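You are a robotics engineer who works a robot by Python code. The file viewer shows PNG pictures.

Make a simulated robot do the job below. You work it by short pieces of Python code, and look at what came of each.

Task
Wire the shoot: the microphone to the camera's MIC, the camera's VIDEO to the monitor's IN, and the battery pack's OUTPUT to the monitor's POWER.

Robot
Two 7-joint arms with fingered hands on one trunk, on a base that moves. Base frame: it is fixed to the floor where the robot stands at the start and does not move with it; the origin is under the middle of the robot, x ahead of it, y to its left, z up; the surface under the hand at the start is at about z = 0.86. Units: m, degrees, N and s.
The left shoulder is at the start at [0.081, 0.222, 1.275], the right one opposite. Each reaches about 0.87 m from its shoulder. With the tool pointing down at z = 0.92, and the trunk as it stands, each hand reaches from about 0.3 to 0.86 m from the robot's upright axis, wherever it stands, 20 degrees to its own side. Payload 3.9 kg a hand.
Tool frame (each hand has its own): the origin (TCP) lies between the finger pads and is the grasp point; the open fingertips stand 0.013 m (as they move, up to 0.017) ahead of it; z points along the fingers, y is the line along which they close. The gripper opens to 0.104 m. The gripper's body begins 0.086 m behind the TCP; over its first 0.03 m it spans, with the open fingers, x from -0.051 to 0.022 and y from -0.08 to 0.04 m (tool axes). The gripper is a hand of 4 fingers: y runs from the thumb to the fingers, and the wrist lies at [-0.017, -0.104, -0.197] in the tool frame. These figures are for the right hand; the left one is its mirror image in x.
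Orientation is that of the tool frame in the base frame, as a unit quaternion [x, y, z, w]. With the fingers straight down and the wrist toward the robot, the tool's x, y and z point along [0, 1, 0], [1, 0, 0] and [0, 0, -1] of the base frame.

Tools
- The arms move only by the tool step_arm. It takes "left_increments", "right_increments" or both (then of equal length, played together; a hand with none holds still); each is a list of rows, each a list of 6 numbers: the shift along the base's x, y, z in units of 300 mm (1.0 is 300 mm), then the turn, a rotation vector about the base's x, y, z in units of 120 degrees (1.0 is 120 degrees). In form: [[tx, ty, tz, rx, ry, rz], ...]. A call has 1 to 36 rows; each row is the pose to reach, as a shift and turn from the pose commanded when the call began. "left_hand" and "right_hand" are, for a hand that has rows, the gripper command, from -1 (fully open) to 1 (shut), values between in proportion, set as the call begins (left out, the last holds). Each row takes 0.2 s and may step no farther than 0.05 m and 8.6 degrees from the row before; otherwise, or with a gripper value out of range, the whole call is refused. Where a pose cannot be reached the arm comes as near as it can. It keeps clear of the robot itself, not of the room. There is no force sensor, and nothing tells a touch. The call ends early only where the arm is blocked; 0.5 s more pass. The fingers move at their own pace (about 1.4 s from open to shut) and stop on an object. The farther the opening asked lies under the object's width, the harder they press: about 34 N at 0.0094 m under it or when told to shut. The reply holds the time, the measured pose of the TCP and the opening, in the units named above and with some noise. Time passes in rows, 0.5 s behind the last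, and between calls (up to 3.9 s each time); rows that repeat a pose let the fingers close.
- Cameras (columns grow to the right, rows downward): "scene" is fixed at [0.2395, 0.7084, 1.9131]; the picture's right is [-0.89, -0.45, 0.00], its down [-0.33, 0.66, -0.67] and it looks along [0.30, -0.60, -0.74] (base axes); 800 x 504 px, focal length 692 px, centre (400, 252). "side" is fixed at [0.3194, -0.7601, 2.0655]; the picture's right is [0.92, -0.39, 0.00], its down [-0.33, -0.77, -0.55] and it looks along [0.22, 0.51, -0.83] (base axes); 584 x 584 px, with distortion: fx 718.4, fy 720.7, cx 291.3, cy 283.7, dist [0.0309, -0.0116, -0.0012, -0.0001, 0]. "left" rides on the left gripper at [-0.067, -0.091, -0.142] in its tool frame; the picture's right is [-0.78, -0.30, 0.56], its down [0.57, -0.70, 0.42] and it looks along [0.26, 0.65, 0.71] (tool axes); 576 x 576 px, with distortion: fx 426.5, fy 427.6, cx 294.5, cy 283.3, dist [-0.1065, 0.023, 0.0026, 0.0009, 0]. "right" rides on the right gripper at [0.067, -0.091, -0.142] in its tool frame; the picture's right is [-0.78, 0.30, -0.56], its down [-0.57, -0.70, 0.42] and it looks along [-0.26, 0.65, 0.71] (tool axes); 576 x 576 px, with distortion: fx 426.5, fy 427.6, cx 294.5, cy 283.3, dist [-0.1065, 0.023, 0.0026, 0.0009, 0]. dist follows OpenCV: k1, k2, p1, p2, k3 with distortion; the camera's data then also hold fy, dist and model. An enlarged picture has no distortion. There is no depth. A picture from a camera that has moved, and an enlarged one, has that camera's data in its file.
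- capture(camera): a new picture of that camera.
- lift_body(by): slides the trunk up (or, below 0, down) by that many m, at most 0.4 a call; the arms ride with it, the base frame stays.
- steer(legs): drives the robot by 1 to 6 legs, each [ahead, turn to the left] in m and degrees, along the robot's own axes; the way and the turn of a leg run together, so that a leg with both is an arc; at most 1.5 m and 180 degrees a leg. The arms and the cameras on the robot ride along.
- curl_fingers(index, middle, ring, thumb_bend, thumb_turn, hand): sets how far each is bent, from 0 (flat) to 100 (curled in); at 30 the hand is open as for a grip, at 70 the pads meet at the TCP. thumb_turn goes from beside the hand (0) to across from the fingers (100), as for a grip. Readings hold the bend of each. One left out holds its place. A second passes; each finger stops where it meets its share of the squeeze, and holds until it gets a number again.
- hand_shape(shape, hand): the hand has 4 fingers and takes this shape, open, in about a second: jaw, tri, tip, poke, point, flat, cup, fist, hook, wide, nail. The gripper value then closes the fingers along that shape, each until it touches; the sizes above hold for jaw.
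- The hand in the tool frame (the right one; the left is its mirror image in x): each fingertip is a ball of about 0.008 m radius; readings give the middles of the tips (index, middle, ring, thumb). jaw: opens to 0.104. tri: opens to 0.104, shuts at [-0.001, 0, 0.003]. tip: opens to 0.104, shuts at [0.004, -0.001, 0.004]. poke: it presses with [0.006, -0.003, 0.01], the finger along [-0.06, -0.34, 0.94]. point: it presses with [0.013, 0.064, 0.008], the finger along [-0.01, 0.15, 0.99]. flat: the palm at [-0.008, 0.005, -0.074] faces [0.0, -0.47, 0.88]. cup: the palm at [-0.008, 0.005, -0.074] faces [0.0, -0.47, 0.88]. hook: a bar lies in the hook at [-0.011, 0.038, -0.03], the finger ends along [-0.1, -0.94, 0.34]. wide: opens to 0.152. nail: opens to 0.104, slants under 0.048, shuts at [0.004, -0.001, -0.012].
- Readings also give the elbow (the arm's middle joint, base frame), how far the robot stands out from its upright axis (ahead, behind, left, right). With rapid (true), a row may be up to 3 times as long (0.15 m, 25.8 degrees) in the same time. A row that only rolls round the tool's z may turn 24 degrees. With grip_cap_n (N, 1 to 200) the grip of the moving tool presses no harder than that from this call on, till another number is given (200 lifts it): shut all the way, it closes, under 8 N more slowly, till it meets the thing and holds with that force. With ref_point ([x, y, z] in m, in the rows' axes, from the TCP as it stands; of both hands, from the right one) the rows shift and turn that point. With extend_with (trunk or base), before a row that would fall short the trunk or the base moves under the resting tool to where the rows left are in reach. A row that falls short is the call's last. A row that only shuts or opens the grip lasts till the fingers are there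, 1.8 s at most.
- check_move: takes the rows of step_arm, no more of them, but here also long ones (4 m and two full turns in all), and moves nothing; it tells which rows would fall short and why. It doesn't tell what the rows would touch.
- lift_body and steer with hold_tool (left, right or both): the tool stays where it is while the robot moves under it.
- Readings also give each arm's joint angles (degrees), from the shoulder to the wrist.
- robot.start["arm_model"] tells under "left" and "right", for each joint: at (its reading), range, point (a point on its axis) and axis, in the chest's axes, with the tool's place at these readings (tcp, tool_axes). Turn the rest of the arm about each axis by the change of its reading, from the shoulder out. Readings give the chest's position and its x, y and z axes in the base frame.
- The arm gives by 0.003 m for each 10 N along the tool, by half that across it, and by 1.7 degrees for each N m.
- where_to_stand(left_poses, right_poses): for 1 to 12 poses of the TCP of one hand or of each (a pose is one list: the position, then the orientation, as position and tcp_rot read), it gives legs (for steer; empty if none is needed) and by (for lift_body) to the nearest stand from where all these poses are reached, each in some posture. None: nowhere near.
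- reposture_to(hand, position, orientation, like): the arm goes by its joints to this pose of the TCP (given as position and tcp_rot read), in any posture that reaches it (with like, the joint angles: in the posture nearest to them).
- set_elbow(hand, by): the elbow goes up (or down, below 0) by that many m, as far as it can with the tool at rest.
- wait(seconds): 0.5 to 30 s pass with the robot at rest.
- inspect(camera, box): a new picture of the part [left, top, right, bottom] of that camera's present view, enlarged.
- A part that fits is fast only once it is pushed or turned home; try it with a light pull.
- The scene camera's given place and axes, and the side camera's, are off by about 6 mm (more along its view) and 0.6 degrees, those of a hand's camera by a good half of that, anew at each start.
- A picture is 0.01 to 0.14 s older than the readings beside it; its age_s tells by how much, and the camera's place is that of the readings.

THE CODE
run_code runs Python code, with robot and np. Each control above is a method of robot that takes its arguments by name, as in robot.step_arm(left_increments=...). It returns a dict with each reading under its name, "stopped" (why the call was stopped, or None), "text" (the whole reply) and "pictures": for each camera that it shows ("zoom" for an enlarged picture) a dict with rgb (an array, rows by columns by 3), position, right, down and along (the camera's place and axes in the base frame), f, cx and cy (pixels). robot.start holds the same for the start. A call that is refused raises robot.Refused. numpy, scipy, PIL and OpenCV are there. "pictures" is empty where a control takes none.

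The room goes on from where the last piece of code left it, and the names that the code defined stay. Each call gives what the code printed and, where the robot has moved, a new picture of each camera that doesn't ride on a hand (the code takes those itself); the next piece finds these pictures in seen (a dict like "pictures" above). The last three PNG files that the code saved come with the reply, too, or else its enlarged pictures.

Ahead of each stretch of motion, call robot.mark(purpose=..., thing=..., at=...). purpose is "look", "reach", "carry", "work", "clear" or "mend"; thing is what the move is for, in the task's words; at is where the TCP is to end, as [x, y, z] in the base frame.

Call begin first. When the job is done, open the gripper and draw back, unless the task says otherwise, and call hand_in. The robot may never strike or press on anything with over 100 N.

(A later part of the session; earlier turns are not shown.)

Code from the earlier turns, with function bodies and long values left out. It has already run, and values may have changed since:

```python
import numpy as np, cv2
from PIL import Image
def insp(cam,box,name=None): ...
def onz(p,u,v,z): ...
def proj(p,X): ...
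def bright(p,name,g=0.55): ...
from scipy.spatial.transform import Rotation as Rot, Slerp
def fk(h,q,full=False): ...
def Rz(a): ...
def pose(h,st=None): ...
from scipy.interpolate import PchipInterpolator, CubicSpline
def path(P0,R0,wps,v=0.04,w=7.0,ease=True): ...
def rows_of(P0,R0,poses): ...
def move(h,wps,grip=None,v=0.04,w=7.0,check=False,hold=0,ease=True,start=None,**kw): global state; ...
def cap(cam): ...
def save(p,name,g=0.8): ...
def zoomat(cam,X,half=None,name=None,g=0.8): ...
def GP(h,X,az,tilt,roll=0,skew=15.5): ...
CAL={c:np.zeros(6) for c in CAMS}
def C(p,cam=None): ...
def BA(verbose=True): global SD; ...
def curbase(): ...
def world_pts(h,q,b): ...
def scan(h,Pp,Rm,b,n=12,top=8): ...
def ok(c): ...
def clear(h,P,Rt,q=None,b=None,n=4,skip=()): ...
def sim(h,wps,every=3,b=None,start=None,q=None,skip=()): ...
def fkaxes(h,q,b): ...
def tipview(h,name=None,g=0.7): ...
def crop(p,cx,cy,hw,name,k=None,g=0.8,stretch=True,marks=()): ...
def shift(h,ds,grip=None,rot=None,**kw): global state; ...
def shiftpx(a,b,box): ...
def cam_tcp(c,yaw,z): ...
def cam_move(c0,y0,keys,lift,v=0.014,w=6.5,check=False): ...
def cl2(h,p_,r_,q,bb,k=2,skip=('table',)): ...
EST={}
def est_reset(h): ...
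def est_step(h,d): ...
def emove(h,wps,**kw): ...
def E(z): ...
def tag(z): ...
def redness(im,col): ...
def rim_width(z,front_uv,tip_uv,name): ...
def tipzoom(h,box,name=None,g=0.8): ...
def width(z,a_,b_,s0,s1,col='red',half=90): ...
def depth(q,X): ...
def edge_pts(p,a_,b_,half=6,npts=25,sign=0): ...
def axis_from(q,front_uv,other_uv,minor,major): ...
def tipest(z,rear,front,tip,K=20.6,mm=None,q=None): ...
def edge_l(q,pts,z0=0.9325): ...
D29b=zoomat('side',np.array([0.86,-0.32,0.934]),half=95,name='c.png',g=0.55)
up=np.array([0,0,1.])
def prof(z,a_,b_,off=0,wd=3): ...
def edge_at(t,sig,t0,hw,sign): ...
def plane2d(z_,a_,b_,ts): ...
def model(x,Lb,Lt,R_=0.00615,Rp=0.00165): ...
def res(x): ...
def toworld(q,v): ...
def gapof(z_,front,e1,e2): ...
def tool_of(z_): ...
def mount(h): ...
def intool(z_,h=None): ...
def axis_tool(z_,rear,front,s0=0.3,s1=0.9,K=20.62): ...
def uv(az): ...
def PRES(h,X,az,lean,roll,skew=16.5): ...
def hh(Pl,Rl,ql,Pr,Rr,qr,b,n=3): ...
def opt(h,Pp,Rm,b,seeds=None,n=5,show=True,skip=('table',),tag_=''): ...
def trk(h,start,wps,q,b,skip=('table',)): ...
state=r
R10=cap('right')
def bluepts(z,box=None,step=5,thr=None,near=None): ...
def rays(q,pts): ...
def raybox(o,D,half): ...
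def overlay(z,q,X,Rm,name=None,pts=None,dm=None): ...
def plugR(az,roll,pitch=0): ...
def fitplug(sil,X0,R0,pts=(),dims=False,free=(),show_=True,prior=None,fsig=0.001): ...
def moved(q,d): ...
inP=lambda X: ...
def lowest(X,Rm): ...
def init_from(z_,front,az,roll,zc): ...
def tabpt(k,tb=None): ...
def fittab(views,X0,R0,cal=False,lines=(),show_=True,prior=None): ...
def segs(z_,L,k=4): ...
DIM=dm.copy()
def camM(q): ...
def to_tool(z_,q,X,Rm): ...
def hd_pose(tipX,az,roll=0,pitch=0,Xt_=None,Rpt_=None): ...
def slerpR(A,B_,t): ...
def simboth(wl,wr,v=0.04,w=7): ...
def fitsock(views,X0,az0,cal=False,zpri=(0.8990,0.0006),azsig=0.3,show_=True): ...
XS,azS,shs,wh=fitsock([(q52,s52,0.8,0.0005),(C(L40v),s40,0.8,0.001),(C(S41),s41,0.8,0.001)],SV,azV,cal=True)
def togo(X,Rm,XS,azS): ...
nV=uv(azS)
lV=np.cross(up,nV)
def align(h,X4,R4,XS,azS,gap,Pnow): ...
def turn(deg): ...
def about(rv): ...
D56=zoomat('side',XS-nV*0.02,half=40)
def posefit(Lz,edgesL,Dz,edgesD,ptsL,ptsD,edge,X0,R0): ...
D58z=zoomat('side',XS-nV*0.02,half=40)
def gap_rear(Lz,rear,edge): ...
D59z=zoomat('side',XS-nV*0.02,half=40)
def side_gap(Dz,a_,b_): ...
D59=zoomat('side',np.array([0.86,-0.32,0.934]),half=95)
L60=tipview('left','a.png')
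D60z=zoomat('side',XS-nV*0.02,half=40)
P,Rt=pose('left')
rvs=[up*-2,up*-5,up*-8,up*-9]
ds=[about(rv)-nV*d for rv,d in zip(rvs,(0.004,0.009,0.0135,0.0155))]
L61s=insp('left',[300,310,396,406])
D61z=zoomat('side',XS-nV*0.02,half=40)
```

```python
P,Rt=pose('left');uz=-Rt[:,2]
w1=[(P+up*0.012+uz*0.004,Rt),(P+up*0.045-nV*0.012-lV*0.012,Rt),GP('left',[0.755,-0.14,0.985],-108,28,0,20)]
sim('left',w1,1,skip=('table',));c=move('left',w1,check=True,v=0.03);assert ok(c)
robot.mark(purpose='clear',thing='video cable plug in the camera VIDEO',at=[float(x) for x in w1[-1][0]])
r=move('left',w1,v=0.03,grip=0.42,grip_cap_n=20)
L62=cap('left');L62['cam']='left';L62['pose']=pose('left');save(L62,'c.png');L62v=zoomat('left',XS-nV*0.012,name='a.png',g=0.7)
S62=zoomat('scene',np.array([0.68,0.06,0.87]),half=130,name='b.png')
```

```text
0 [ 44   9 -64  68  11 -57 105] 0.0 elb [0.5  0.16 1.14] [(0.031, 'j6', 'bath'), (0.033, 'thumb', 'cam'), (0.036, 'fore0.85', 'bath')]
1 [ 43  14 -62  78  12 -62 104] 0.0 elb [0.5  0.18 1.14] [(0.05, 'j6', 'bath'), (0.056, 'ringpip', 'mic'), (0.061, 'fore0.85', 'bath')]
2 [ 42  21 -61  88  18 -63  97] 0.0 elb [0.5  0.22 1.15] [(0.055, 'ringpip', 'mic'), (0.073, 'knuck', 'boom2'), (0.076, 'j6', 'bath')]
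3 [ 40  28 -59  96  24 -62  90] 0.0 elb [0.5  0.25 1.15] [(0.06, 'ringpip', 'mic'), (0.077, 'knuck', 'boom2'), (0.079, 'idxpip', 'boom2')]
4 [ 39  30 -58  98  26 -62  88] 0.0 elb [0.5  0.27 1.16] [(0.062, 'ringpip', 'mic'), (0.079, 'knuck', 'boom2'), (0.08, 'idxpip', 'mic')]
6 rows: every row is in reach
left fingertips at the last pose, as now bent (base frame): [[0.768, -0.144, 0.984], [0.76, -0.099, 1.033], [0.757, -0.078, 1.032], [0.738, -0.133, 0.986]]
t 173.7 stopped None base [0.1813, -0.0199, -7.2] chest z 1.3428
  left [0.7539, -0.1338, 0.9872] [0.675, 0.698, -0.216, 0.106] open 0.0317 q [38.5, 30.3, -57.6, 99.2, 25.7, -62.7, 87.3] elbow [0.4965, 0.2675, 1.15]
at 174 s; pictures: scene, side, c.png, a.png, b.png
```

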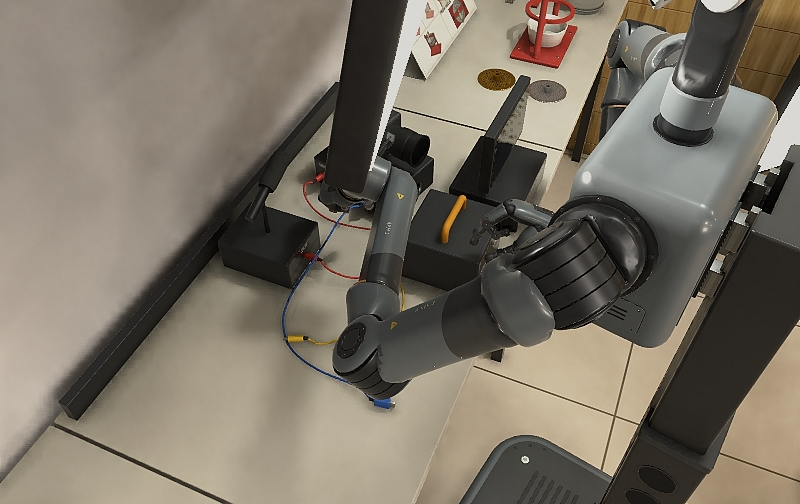

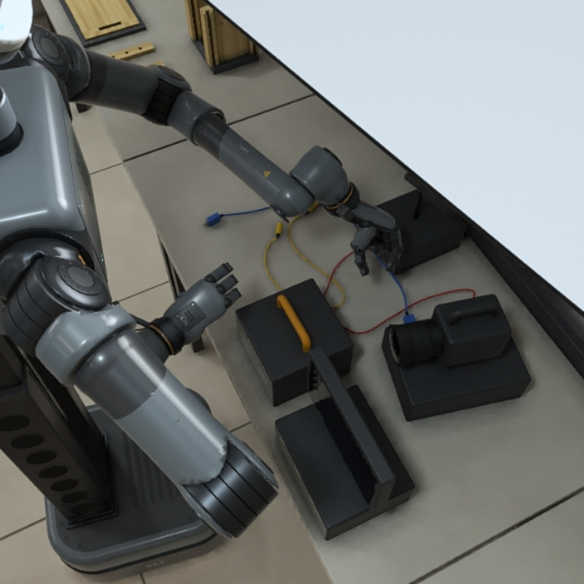

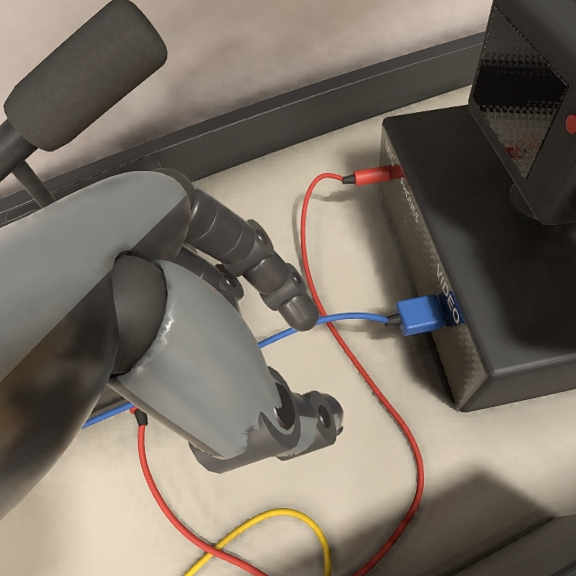

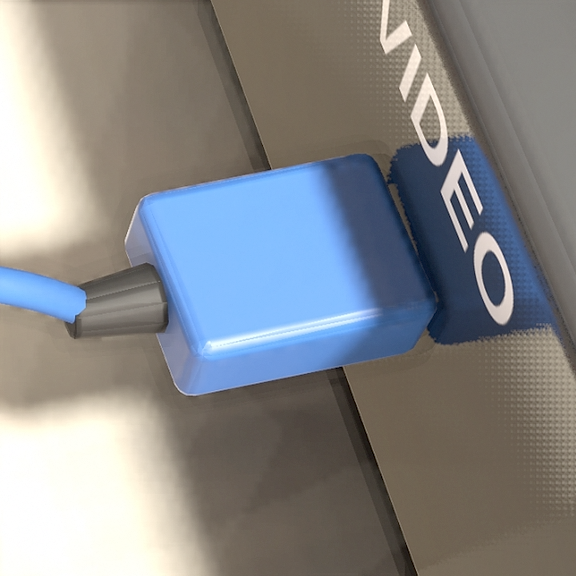

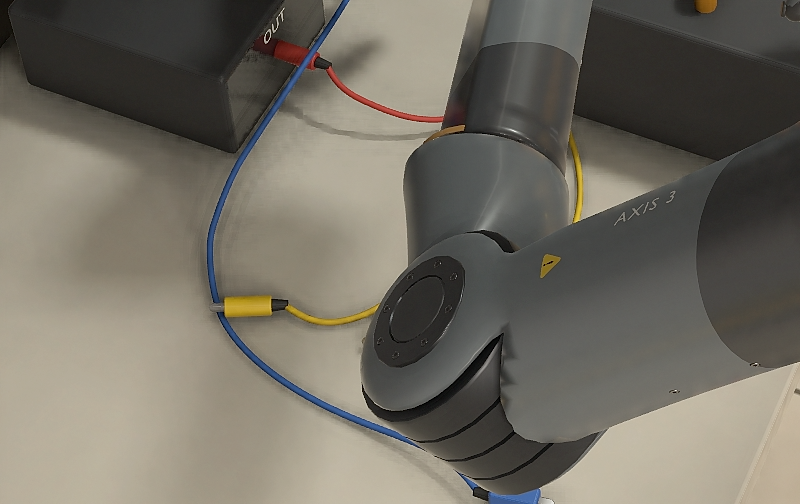

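```python
Db2=zoomat('side',np.array([0.54,0.17,0.87]),half=30,name='a.png',g=0.7)
p=bluepts(Db2,near=(292,280));X0=onz(C(Db2),250,310,0.8697)
Xb2,Rb2,_,_=fitplug([(C(Db2),p,2e-4)],X0,plugR(-150,90),prior=lambda X,Rm:[(lowest(X,Rm)-0.8598)/0.0002,Rm[2,0]/0.02]);overlay(Db2,C(Db2),Xb2,Rb2,'b.png',pts=p)
SI=np.array([0.4795,-0.3412,0.899]);azI=2.2;b=curbase()
for tl in(40,):
    for rl in(-90,):
        qI=opt('left',*GP('left',SI-uv(azI)*0.02,azI,tl,rl,22),b,tag_='IN',skip=(),n=8)
        scan('left',*GP('left',SI-uv(azI)*0.02,azI,tl,rl,22),b,14,8)
opt('left',*GP('left',Xb2-Rb2[:,0]*0.019+up*0.004,-150,40,0,22),b,tag_='pick',n=6);scan('left',*GP('left',Xb2-Rb2[:,0]*0.019+up*0.004,-150,40,0,22),b,14,8)
```

```text
shoulder [0.5258 0.1749 0.8702] az -167.4 pitch 0.5 roll 90.5 dims [27.5545 20.2664 11.3197  1.021 ] inliers [0.84] shifts []
IN [ 19   2 -94  79 -36 -40 -83] m 24 elb [0.37 0.16 1.07] [(0.046, 'hcam', 'bat'), (0.046, 'knuck', 'table')]
    [  27    2 -100   79  -33  -43  -74] m 25 elbow [0.4  0.15 1.08] wrist [ 0.34 -0.18  1.  ]
    [  -1   -2  -80   78  -40  -32 -106] m 20 elbow [0.27 0.15 1.06] wrist [ 0.34 -0.18  1.  ]
    [  -8   -5  -75   78  -40  -29 -116] m 18 elbow [0.24 0.14 1.06] wrist [ 0.34 -0.18  1.  ]
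    [  -9   -5  -75   78  -40  -29 -116] m 18 elbow [0.24 0.14 1.06] wrist [ 0.34 -0.18  1.  ]
    [ -23  -12  -66   78  -36  -24 -140] m 10 elbow [0.18 0.11 1.08] wrist [ 0.34 -0.18  1.  ]
    [ -38  -21  -42   80 -162   21  -40] m 2 elbow [0.14 0.08 1.11] wrist [ 0.34 -0.18  1.  ]
    [ -38  -21  -42   80 -162   21  -40] m 2 elbow [0.14 0.08 1.11] wrist [ 0.34 -0.18  1.  ]
    [ -38  -21  -42   80 -162   21  -40] m 2 elbow [0.14 0.08 1.11] wrist [ 0.34 -0.18  1.  ]
pick [ 29  82 -85  96 -29  32 123] m 48 elb [0.4  0.46 1.29] [(0.241, 'knuck', 'mic'), (0.248, 'ringk', 'mic')]
    [ 16  79 -68  94 -42  37 131] m 40 elbow [0.37 0.46 1.27] wrist [0.59 0.33 1.04]
    [  8  78 -47 111 110 -40 -14] m 32 elbow [0.36 0.46 1.27] wrist [0.59 0.33 1.04]
    [-14  15   8 109  58 -95 -20] m 19 elbow [0.24 0.28 1.07] wrist [0.59 0.33 1.04]
    [  73   76 -141  106   26   25   80] m 5 elbow [0.48 0.41 1.36] wrist [0.59 0.33 1.04]
    [  -4   -9   26  106   34 -112  -36] m 3 elbow [0.28 0.16 1.05] wrist [0.59 0.33 1.04]
    [  85   64 -144   95 -154  -31  -83] m 3 elbow [0.53 0.36 1.38] wrist [0.59 0.33 1.04]
    [  82   67 -139   97 -162  -29  -77] m 2 elbow [0.52 0.37 1.37] wrist [0.59 0.33 1.04]
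    [  82   67 -139   97 -162  -29  -77] m 2 elbow [0.52 0.37 1.37] wrist [0.59 0.33 1.04]
at 174 s; pictures: a.png, b.png
```

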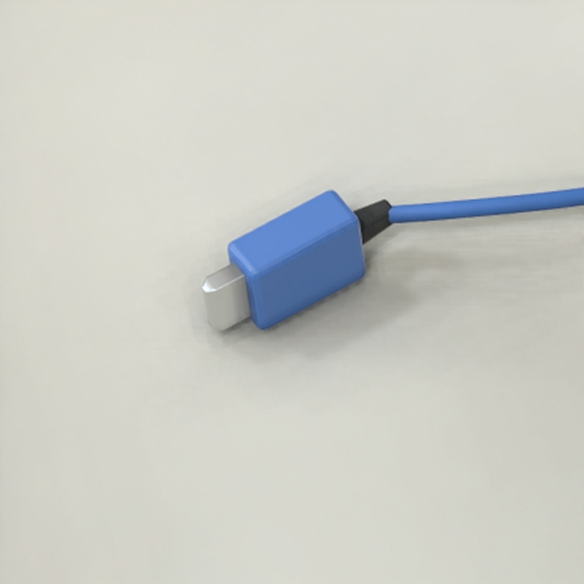

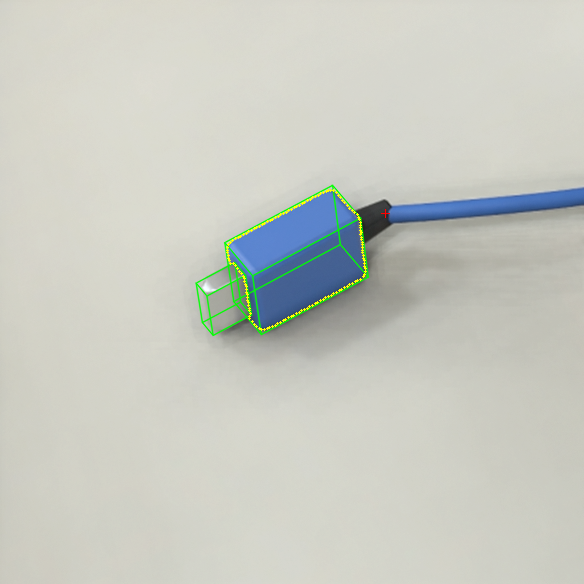

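```python
Pr,Rr=pose('right');qR=np.array(state['right_joint angles'])
def downR(psi,pitch=0,side=0):
    """fingers down, tool y toward psi; pitch raises the fingers toward psi"""
    y=uv(psi);z=-up;M=np.c_[np.cross(y,z),y,z];return Rot.from_rotvec(-np.cross(up,y)*np.radians(pitch)).as_matrix()@Rot.from_rotvec(y*np.radians(side)).as_matrix()@M
for psi,pt,Pk in((45,35,[0.41,-0.56,1.0]),(60,45,[0.40,-0.54,1.0]),(25,30,[0.42,-0.60,1.0])):
    Rk=downR(psi,pt)
    wr=[(np.array([0.44,-0.20,1.02]),slerpR(Rr,Rk,0.35)),(np.array([0.425,-0.38,1.0]),slerpR(Rr,Rk,0.7)),(np.array(Pk),Rk)]
    q,m_,e,cm=trk('right',(Pr,Rr),wr,qR,b,skip=());print(psi,pt,np.round(q),m_,e,cm,np.round(world_pts('right',q,b)[[3,5]],2).tolist())
    c=robot.check_move(right_increments=rows_of(Pr,Rr,path(Pr,Rr,wr)));print('   ',c['text'][:200].split('\n')[0])
    cam=dict(R10);cam['position']=np.array(Pk)+Rk@np.array([0.067,-0.091,-0.142]);M=Rk@np.array([[-0.78,0.30,-0.56],[-0.57,-0.70,0.42],[-0.26,0.65,0.71]]).T;cam['right'],cam['down'],cam['along']=M.T
    print('    IN, POWER, OUTPUT at',[np.round(proj(cam,X)) for X in(SI,[0.484,-0.47,0.9],[0.49,-0.145,0.9])],cam['position'])
```

```text
45 35 [  57.   98. -145.   81. -123.  -89.  170.] 2 0.1075 (0.077, 'ringpip', 'bat') [[0.25, -0.54, 1.38], [0.21, -0.64, 1.05]]
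    right hand would fall short: row 5, 6, 7, 8, 9, 10, 11, 12, 13, 14 (row 5: joint 3, 7 at its end (1 is at the shoulder); short by 0.032 m and 3.0 degrees; another posture of the arm reaches the last p
    IN, POWER, OUTPUT at [array([109., 262.]), array([183., 372.]), array([ 55., 159.])] [ 0.2523 -0.6229  1.0641]
60 45 [  54.   86. -145.   67. -133. -107.  170.] 2 0.1042 (0.076, 'ringpip', 'bat') [[0.29, -0.54, 1.34], [0.25, -0.69, 1.04]]
    right hand would fall short: row 4, 5, 6, 7, 8, 9, 10, 11, 12, 13 (row 4: joint 3, 7 at its end (1 is at the shoulder); short by 0.024 m and 3.0 degrees; another posture of the arm reaches the last po
    IN, POWER, OUTPUT at [array([156., 345.]), array([222., 449.]), array([115., 258.])] [ 0.2596 -0.6492  1.0361]
25 30 [  62.  109. -145.   94. -108.  -69.  170.] 2 0.1033 (0.078, 'ringpip', 'bat') [[0.2, -0.53, 1.41], [0.22, -0.59, 1.08]]
    right hand would fall short: row 6, 7, 8, 9, 10, 11, 12, 13, 14, 15 (row 6: joint 3, 7 at its end (1 is at the shoulder); short by 0.035 m and 2.0 degrees; another posture of the arm reaches the last 
    IN, POWER, OUTPUT at [array([-11., 181.]), array([ 96., 297.]), array([-111.,   48.])] [ 0.2559 -0.6026  1.0775]
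at 174 s; pictures: scene, side
```

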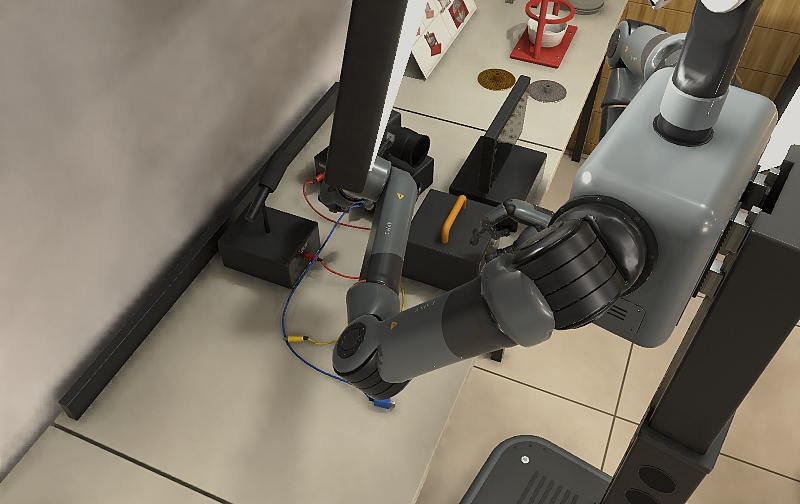

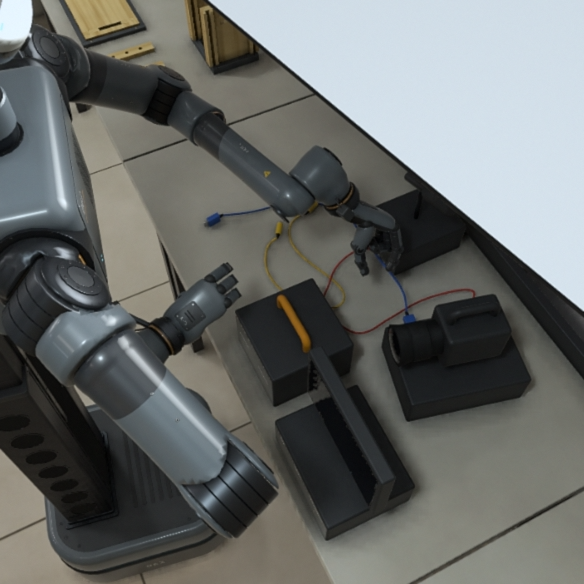

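```python
def wfk(h,q,b):
    p_,r_=fk(h,q);B_=Rz(b[2]);return B_@p_+[b[0],b[1],b[3]],B_@r_
def jpath(h,qs,b,v=0.04,w=7.0,P0=None):
    """poses along a joint-space spline, spaced for the row limits"""
    qs=np.array(qs,float);s=np.r_[0,np.cumsum(np.abs(np.diff(qs,axis=0)).max(1))];f=PchipInterpolator(s,qs);u=np.linspace(0,s[-1],300);ps=[wfk(h,f(x),b) for x in u]
    c=np.r_[0,np.cumsum([max(np.linalg.norm(a[0]-b_[0])/v,np.degrees(Rot.from_matrix(a[1]@b_[1].T).magnitude())/w,np.abs(f(x)-f(y)).max()/11) for a,b_,x,y in zip(ps[1:],ps[:-1],u[1:],u[:-1])])]
    n_=int(np.ceil(c[-1]+1.2));wt=np.ones(n_);wt[0]=0.5;wt[-1]=0.4;cc_=np.cumsum(wt)/wt.sum()*c[-1];uu=np.interp(cc_,c,u)
    return [wfk(h,f(x),b) for x in uu],[f(x) for x in uu]
def jshow(h,ps,qs,b,every=3,skip=()):
    for i in list(range(0,len(ps),every))+[len(ps)-1]: print(i,np.round(qs[i]).astype(int),np.round(ps[i][0],2),'elb',np.round(world_pts(h,qs[i],b)[3],2),clear(h,*ps[i],qs[i],b,2,skip))
for psi,pt,Pk in((45,35,[0.41,-0.56,1.0]),(60,45,[0.40,-0.54,1.0])):
    print(psi);scan('right',np.array(Pk),downR(psi,pt),b,14,6)
```

```text
45
    [ -6 105 -73  87  34  80  20] m 34 elbow [ 0.19 -0.53  1.39] wrist [ 0.28 -0.71  1.1 ]
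    [  8 105 -88  87  35  81  19] m 33 elbow [ 0.2  -0.54  1.39] wrist [ 0.28 -0.71  1.1 ]
    [-33  48  25  70 -47  89  68] m 26 elbow [ 0.08 -0.45  1.18] wrist [ 0.28 -0.71  1.1 ]
    [-43  68   5  74 -17  78  53] m 22 elbow [ 0.07 -0.49  1.27] wrist [ 0.28 -0.71  1.1 ]
    [-47  83  -9  79   5  75  40] m 18 elbow [ 0.1  -0.52  1.33] wrist [ 0.28 -0.71  1.1 ]
    [-23  36  40  69 -67 100  74] m 15 elbow [ 0.11 -0.42  1.13] wrist [ 0.28 -0.71  1.1 ]
60
    [-14  90 -53  69  14  96  28] m 18 elbow [ 0.17 -0.54  1.32] wrist [ 0.31 -0.73  1.07]
    [-28  75 -19  63  -8  97  41] m 18 elbow [ 0.13 -0.51  1.27] wrist [ 0.31 -0.73  1.07]
    [-28  73 -15  63 -11  97  43] m 17 elbow [ 0.12 -0.51  1.26] wrist [ 0.31 -0.73  1.07]
    [  4  94 -80  71  22  98  22] m 17 elbow [ 0.2  -0.54  1.34] wrist [ 0.31 -0.73  1.07]
    [-25  54  10  58 -38 105  57] m 10 elbow [ 0.12 -0.47  1.19] wrist [ 0.31 -0.73  1.07]
    [  18   94  -79   62 -158 -100 -142] m 5 elbow [ 0.23 -0.54  1.34] wrist [ 0.31 -0.73  1.07]
at 174 s; pictures: none, as the robot has not moved
```

```python
for psi,pt,Pk in((15,15,[0.46,-0.62,1.0]),(30,10,[0.42,-0.60,0.98])):
    qt_=opt('right',np.array(Pk),downR(psi,pt),b,tag_='target',skip=(),n=6);scan('right',np.array(Pk),downR(psi,pt),b,12,5)
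    ps,qs=jpath('right',[qR,qt_],b);jshow('right',ps,qs,b)
    c=robot.check_move(right_increments=rows_of(Pr,Rr,ps));print('   ',c['text'][:250].split('\n')[0])
```

```text
target [-29  37  42 106  89 -69 -54] m 36 elb [ 0.08 -0.42  1.15] [(0.107, 'knuck', 'scr'), (0.134, 'ringk', 'scr')]
    [-25  32  45 106  84 -75 -55] m 37 elbow [ 0.1  -0.4   1.13] wrist [ 0.32 -0.68  1.16]
    [ 24 117 -95 105  51  41  28] m 29 elbow [ 0.19 -0.52  1.45] wrist [ 0.32 -0.68  1.16]
    [ 16 117 -87 105  53  42  27] m 29 elbow [ 0.19 -0.52  1.45] wrist [ 0.32 -0.68  1.16]
    [  8 118 -80 105  55  42  26] m 29 elbow [ 0.19 -0.52  1.45] wrist [ 0.32 -0.68  1.16]
    [  8 118 -80 105  55  42  26] m 29 elbow [ 0.19 -0.52  1.45] wrist [ 0.32 -0.68  1.16]
0 [  44   61 -121  129  -76  -80  150] [ 0.49 -0.09  1.04] elb [ 0.35 -0.49  1.24] [(0.067, 'ringpip', 'bath'), (0.078, 'ringpip', 'bat')]
3 [  36   58 -103  126  -57  -79  127] [ 0.57 -0.12  1.01] elb [ 0.34 -0.48  1.21] [(0.028, 'ringpip', 'bath'), (0.038, 'thumb', 'bath')]
6 [ 27  56 -83 123 -37 -77 102] [ 0.63 -0.18  0.99] elb [ 0.32 -0.48  1.18] [(-0.013, 'thumb', 'bath'), (0.027, 'heel', 'bath')]
9 [ 17  52 -60 120 -14 -76  74] [ 0.66 -0.26  0.97] elb [ 0.29 -0.47  1.16] [(0.009, 'ringpip', 'lens'), (0.011, 'thumb', 'bath')]
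12 [  5  48 -35 117  11 -74  42] [ 0.64 -0.35  0.94] elb [ 0.25 -0.46  1.14] [(-0.015, 'wrist', 'scr'), (-0.014, 'knuck', 'lens')]
15 [ -6  45  -9 113  38 -73   9] [ 0.6  -0.44  0.93] elb [ 0.2  -0.45  1.13] [(-0.033, 'flange', 'scr'), (-0.018, 'thumb', 'scr')]
18 [-18  41  17 109  64 -71 -23] [ 0.54 -0.52  0.94] elb [ 0.14 -0.43  1.13] [(-0.02, 'knuck', 'scr'), (-0.012, 'idxpip', 'scr')]
21 [-28  37  40 106  87 -70 -51] [ 0.47 -0.61  0.99] elb [ 0.09 -0.42  1.15] [(0.074, 'idxpip', 'scr'), (0.092, 'knuck', 'scr')]
22 [-29  37  42 106  89 -69 -54] [ 0.46 -0.62  1.  ] elb [ 0.08 -0.42  1.15] [(0.088, 'idxpip', 'scr'), (0.107, 'knuck', 'scr')]
    every row is in reach
target [-31  39  42 104  94 -80 -67] m 34 elb [ 0.07 -0.42  1.16] [(0.122, 'knuck', 'scr'), (0.128, 'ringk', 'scr')]
    [-32  40  41 103  94 -79 -67] m 34 elbow [ 0.07 -0.42  1.16] wrist [ 0.31 -0.68  1.16]
    [ 25 116 -99 100  33  47  30] m 31 elbow [ 0.19 -0.52  1.44] wrist [ 0.31 -0.68  1.16]
    [ 18 116 -93 100  35  47  30] m 31 elbow [ 0.19 -0.52  1.44] wrist [ 0.31 -0.68  1.16]
    [  42  116 -115   99   30   47   32] m 31 elbow [ 0.18 -0.52  1.44] wrist [ 0.31 -0.68  1.16]
    [-49  67  18  83 -42  55  80] m 16 elbow [ 0.06 -0.49  1.28] wrist [ 0.31 -0.68  1.16]
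0 [  44   61 -121  129  -76  -80  150] [ 0.49 -0.09  1.04] elb [ 0.35 -0.49  1.24] [(0.068, 'ringpip', 'bath'), (0.078, 'ringpip', 'bat')]
3 [  37   59 -105  126  -59  -80  129] [ 0.56 -0.12  1.01] elb [ 0.34 -0.49  1.21] [(0.028, 'ringpip', 'bath'), (0.039, 'thumb', 'bat')]
6 [ 29  57 -88 124 -41 -80 106] [ 0.62 -0.18  0.99] elb [ 0.32 -0.48  1.19] [(-0.011, 'thumb', 'bath'), (0.024, 'thumb', 'bat')]
9 [ 21  54 -70 121 -23 -80  82] [ 0.64 -0.25  0.96] elb [ 0.3  -0.47  1.17] [(-0.007, 'thumb', 'bath'), (0.01, 'heel', 'bath')]
12 [ 11  52 -50 118  -2 -80  56] [ 0.63 -0.33  0.94] elb [ 0.27 -0.47  1.15] [(-0.014, 'flange', 'scr'), (-0.001, 'wrist', 'scr')]
15 [  1  49 -29 114  21 -80  27] [ 0.6  -0.4   0.91] elb [ 0.23 -0.46  1.14] [(-0.031, 'j6', 'scr'), (-0.029, 'wrist', 'scr')]
18 [-10  45  -4 111  46 -80  -5] [ 0.54 -0.47  0.91] elb [ 0.18 -0.45  1.14] [(-0.03, 'flange', 'scr'), (-0.022, 'heel', 'scr')]
21 [-21  42  19 107  71 -80 -37] [ 0.48 -0.53  0.92] elb [ 0.12 -0.44  1.14] [(0.012, 'idxpip', 'mon'), (0.016, 'knuck', 'scr')]
24 [-30  39  39 104  91 -80 -64] [ 0.43 -0.59  0.97] elb [ 0.08 -0.42  1.16] [(0.093, 'idxpip', 'mon'), (0.097, 'idxpip', 'scr')]
25 [-31  39  42 104  94 -80 -67] [ 0.42 -0.6   0.98] elb [ 0.07 -0.42  1.16] [(0.107, 'idxpip', 'mon'), (0.107, 'idxpip', 'scr')]
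    every row is in reach
at 174 s; pictures: scene, side
```

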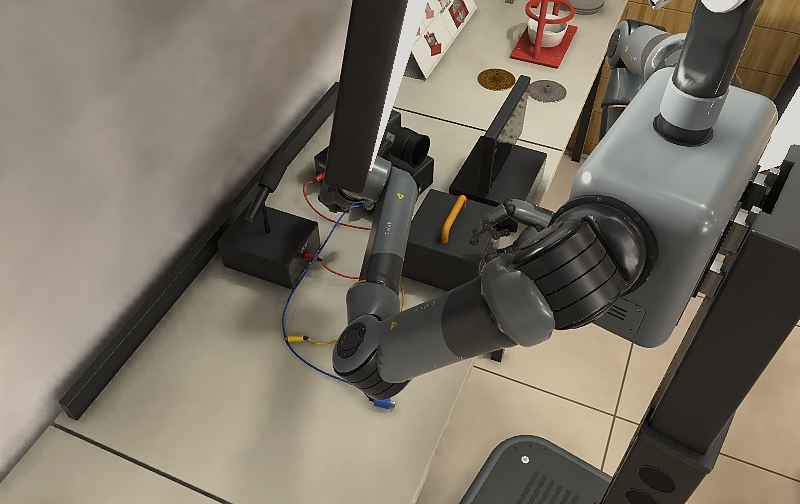

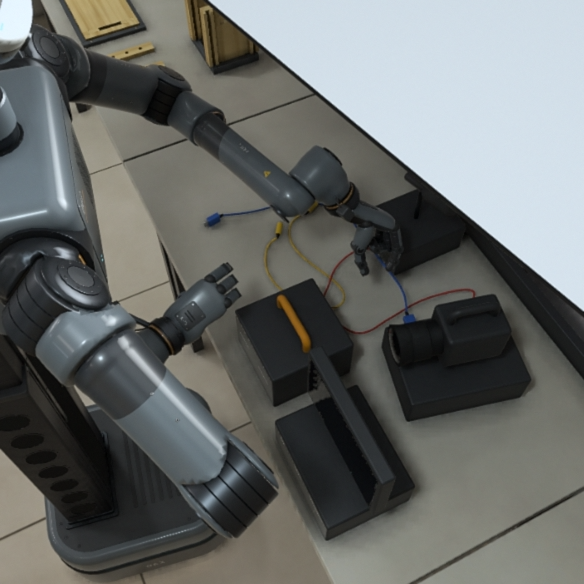

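```python
import inspect as _i
names='insp cap save bright zoomat tipview tipzoom crop edge_pts segs width ray onz onplane online tri proj moved depth intool to_tool MT pose state brief path rows_of move move2 shift ok uv up grip_R GR GP NP PRES downR slerpR plug_pose hd_pose plugR align togo'.split()
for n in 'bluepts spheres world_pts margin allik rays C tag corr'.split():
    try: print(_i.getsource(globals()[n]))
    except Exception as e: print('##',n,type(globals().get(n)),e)
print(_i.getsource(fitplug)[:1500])
print({k:v for k,v in state.items() if k not in('pictures','text')})
s=insp('scene',[60,40,660,418]);bright(s,'a.png',0.8)
d=cap('side');bright(d,'b.png',0.8)
```

```text
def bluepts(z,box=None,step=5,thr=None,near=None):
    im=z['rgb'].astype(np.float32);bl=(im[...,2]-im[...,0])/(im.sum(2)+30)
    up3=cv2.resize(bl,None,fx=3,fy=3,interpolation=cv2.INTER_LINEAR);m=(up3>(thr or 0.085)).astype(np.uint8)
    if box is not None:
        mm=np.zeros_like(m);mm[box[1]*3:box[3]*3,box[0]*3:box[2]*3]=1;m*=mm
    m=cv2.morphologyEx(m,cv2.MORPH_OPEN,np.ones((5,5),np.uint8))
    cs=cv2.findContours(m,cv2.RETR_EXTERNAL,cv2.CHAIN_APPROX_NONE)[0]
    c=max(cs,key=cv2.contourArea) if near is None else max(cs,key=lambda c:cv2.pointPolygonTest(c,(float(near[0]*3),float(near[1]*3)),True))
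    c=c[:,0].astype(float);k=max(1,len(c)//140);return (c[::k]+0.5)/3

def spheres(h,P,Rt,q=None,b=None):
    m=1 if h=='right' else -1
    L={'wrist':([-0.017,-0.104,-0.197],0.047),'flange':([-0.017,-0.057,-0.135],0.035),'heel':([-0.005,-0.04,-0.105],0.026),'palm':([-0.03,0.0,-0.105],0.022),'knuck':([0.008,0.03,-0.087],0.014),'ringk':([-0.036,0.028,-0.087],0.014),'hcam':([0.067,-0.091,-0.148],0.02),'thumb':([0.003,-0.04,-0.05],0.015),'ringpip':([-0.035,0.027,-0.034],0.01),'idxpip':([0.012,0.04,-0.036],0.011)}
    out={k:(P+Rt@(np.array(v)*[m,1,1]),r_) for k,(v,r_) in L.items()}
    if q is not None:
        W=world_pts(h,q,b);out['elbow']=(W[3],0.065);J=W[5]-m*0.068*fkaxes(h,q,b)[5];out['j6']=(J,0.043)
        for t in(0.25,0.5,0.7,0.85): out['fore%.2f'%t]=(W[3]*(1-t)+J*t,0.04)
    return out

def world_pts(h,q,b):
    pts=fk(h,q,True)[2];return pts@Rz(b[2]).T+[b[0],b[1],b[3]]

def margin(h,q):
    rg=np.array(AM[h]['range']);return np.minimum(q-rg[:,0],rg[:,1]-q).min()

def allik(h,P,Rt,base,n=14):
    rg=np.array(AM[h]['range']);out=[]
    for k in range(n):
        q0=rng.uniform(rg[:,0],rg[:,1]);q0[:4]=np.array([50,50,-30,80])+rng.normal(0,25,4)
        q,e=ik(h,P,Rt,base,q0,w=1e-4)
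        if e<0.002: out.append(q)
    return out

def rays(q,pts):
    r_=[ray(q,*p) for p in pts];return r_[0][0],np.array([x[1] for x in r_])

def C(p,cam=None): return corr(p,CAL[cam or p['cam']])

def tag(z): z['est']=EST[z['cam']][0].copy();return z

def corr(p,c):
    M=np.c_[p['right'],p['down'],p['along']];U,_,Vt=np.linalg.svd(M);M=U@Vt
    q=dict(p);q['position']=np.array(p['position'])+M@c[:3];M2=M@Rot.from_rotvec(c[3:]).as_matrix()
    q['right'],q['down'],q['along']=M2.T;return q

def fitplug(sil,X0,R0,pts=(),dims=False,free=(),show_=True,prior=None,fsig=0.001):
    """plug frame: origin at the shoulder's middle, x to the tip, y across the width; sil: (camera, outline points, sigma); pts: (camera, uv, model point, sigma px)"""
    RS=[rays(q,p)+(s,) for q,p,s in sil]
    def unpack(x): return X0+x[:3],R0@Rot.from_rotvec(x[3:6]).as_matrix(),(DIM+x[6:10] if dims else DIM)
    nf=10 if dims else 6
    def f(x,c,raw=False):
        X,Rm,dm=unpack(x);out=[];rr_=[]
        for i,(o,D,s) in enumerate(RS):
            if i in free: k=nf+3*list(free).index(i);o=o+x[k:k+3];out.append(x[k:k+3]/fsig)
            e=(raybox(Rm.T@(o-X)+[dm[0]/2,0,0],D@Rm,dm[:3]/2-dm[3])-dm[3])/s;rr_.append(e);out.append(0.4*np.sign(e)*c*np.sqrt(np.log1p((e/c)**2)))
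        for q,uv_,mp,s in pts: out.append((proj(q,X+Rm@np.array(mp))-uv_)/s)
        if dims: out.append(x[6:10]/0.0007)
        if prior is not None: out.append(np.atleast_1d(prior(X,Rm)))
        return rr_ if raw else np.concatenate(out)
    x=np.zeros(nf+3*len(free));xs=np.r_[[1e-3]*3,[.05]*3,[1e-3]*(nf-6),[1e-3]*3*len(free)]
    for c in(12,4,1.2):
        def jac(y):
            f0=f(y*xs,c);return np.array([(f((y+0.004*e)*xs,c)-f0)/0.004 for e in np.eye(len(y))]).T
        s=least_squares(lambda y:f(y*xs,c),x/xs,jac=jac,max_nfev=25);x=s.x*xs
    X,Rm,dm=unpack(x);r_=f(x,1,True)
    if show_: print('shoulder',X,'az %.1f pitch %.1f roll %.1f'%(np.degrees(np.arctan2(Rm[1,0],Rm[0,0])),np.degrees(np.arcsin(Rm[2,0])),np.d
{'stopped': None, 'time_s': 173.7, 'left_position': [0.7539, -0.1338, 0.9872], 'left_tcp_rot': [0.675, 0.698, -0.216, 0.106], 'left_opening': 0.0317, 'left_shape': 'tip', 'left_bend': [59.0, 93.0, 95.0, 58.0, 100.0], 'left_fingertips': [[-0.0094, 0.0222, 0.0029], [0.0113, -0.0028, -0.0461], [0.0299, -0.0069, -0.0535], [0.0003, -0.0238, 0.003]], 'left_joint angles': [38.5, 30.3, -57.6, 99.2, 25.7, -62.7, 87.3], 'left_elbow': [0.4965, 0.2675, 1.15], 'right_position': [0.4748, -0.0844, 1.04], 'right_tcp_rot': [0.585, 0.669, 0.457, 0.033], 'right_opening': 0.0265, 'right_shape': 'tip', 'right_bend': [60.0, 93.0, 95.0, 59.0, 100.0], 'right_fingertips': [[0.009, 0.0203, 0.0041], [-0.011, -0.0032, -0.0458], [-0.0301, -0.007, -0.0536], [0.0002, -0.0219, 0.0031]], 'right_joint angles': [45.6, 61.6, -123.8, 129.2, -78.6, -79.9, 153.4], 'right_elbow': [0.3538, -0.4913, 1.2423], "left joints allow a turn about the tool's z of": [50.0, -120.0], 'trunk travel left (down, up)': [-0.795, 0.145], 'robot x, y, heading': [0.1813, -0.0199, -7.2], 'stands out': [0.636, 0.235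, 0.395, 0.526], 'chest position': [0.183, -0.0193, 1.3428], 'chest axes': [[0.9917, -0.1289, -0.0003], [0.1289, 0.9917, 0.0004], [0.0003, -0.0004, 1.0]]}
at 174 s; pictures: a.png, b.png
```

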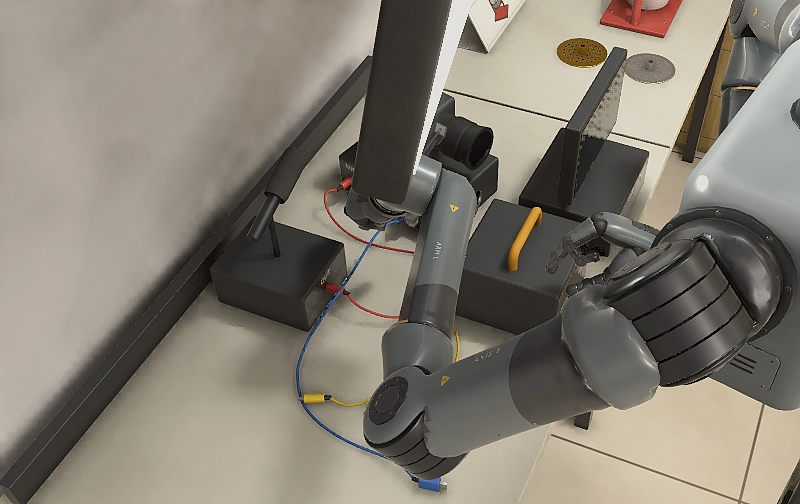

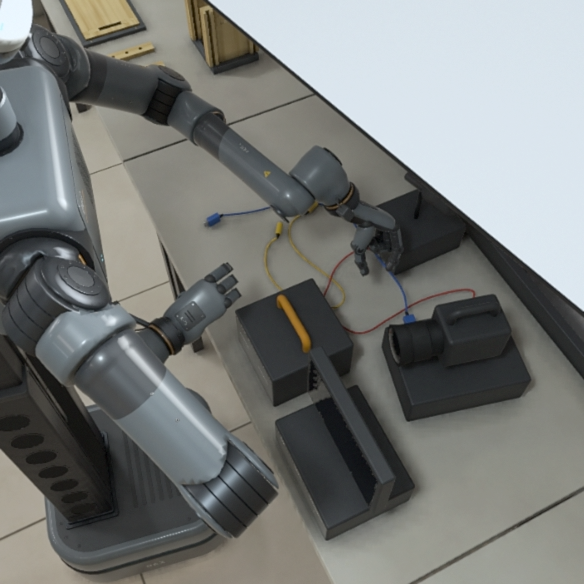

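```python
r_=cap('right');l_=cap('left');bright(r_,'a.png',0.7);bright(l_,'b.png',0.7)
z=zoomat('side',[0.48,-0.40,0.9],60,'c.png',0.55)
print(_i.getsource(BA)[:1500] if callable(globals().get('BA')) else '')
print(EST.keys(),CAL)
```

```text
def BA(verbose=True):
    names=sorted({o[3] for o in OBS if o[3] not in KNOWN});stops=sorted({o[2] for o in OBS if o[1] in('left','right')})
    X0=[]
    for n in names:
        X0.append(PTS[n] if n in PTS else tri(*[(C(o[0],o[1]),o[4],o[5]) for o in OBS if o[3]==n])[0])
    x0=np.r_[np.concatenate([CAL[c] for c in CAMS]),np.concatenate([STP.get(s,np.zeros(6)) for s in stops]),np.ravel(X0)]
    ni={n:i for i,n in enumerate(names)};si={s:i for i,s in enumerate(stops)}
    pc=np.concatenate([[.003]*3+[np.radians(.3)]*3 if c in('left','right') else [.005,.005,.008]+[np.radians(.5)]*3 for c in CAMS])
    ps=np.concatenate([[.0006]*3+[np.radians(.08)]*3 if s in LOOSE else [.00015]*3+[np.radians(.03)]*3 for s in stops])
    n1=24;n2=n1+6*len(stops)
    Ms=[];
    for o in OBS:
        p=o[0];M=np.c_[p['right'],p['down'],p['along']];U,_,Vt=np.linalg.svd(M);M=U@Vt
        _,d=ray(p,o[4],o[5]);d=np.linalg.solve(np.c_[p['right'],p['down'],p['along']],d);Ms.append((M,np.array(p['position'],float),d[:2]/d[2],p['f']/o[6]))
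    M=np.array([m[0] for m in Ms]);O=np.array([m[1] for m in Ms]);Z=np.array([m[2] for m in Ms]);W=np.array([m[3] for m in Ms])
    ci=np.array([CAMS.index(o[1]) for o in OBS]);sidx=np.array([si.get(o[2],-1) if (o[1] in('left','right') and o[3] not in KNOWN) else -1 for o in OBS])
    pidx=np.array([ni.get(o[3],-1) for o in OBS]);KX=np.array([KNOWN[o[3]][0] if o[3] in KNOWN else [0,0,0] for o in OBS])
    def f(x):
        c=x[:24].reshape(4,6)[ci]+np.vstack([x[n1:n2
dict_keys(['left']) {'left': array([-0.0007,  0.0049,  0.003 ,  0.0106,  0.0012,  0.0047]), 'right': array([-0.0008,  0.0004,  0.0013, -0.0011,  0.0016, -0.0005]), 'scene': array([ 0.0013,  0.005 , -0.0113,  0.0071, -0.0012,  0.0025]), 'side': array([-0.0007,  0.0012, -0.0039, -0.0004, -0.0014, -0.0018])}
at 174 s; pictures: a.png, b.png, c.png
```

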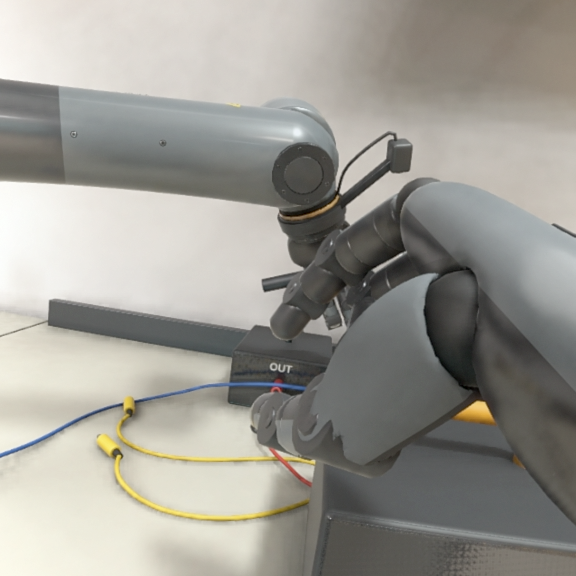

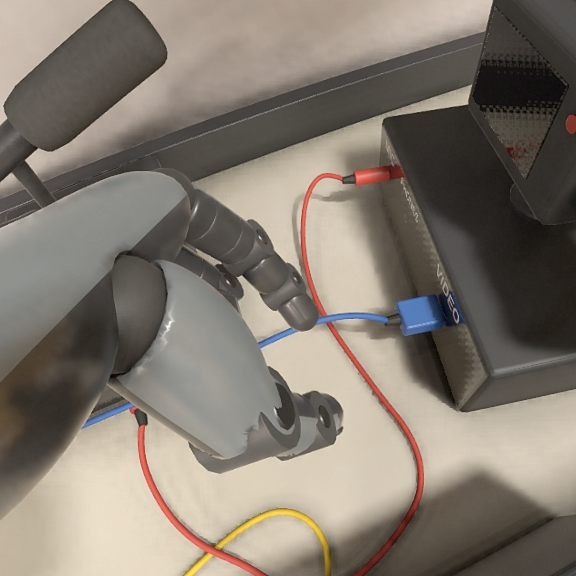

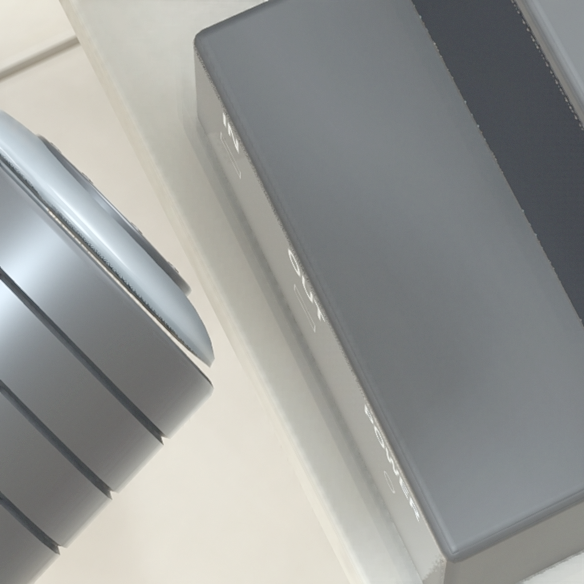

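```python
def stack(cam,X,n=4,half=None):
    zs=[zoomat(cam,X,half) for _ in range(n)];z=dict(zs[0]);z['rgb']=np.mean([a['rgb'].astype(float) for a in zs],0).round().astype(np.uint8);return z
Zin=stack('side',[0.48,-0.345,0.9]);Zpw=stack('side',[0.484,-0.47,0.9]);Zbt=stack('side',[0.49,-0.18,0.9])
for z,X,nm in((Zin,[0.4795,-0.3412,0.899],'a.png'),(Zpw,[0.484,-0.47,0.899],'b.png')):
    u=proj(C(z),X);print(u);crop(z,u[0],u[1],60,nm,marks=[u])
bright(Zbt,'c.png',0.6)
```

```text
[293.8561 271.2107]
a.png origin 233 211 scale 6
[295.9499 283.561 ]
b.png origin 235 223 scale 6
at 174 s; pictures: a.png, b.png, c.png
```

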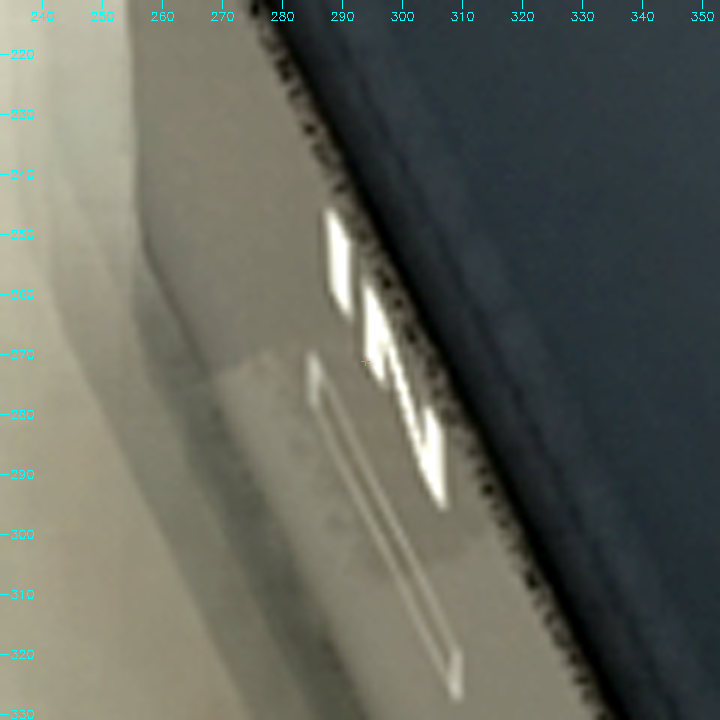

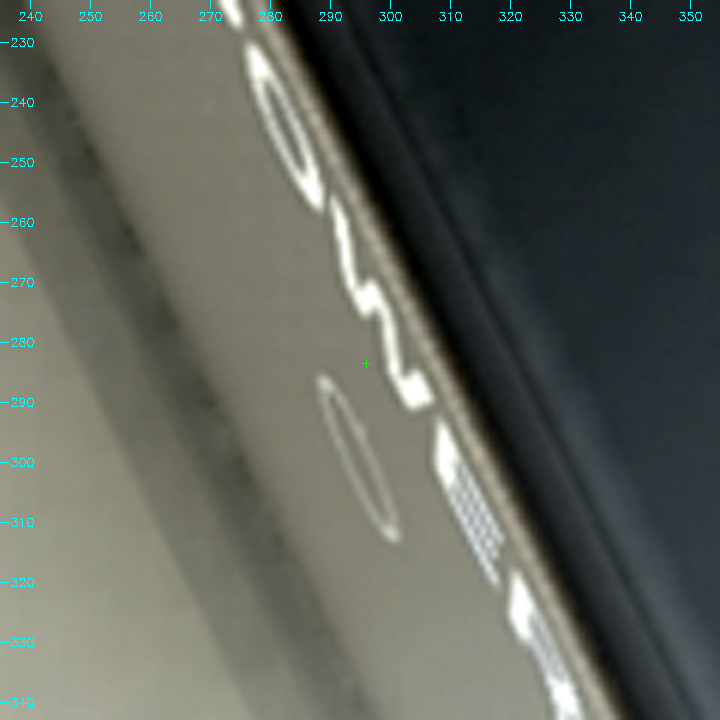

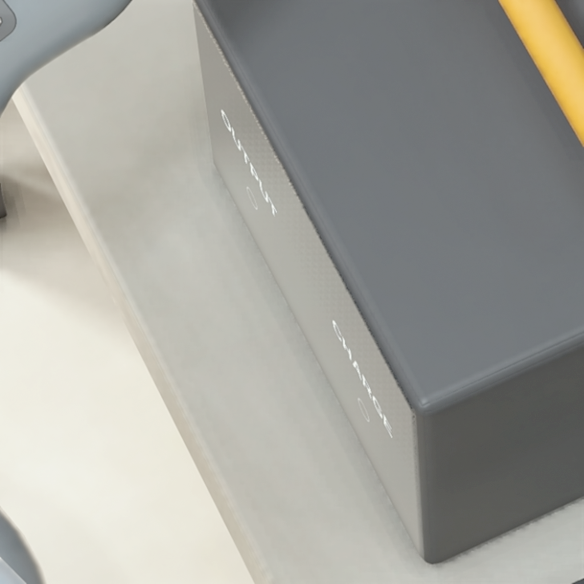

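```python
crop(Zbt,252,198,40,'a.png');crop(Zbt,364,410,40,'b.png')
for z in (0.897,0.899,0.901):
    print(z,onz(C(Zin),297.2,298.9,z),onz(C(Zpw),294.8,299.3,z),onz(C(Zbt),252,198,z),onz(C(Zbt),364,410,z))
print([onz(C(Zin),*u,z) for u,z in(((285.2,269.5),0.9025),((284.4,278.5),0.8955),((310,319.5),0.9025),((309.3,328),0.8955))])
s=zoomat('scene',[0.48,-0.25,0.92],70,'c.png',0.6)
```

```text
a.png origin 212 158 scale 9
b.png origin 324 370 scale 9
0.897 [ 0.4775 -0.3484  0.897 ] [ 0.4823 -0.4732  0.897 ] [ 0.4878 -0.1445  0.897 ] [ 0.4927 -0.2244  0.897 ]
0.899 [ 0.4772 -0.3491  0.899 ] [ 0.482  -0.4737  0.899 ] [ 0.4875 -0.1456  0.899 ] [ 0.4924 -0.2253  0.899 ]
0.901 [ 0.4769 -0.3498  0.901 ] [ 0.4817 -0.4742  0.901 ] [ 0.4872 -0.1466  0.901 ] [ 0.4921 -0.2262  0.901 ]
[array([ 0.477 , -0.341 ,  0.9025]), array([ 0.4767, -0.3409,  0.8955]), array([ 0.4777, -0.3573,  0.9025]), array([ 0.4775, -0.3571,  0.8955])]
at 174 s; pictures: a.png, b.png, c.png
```

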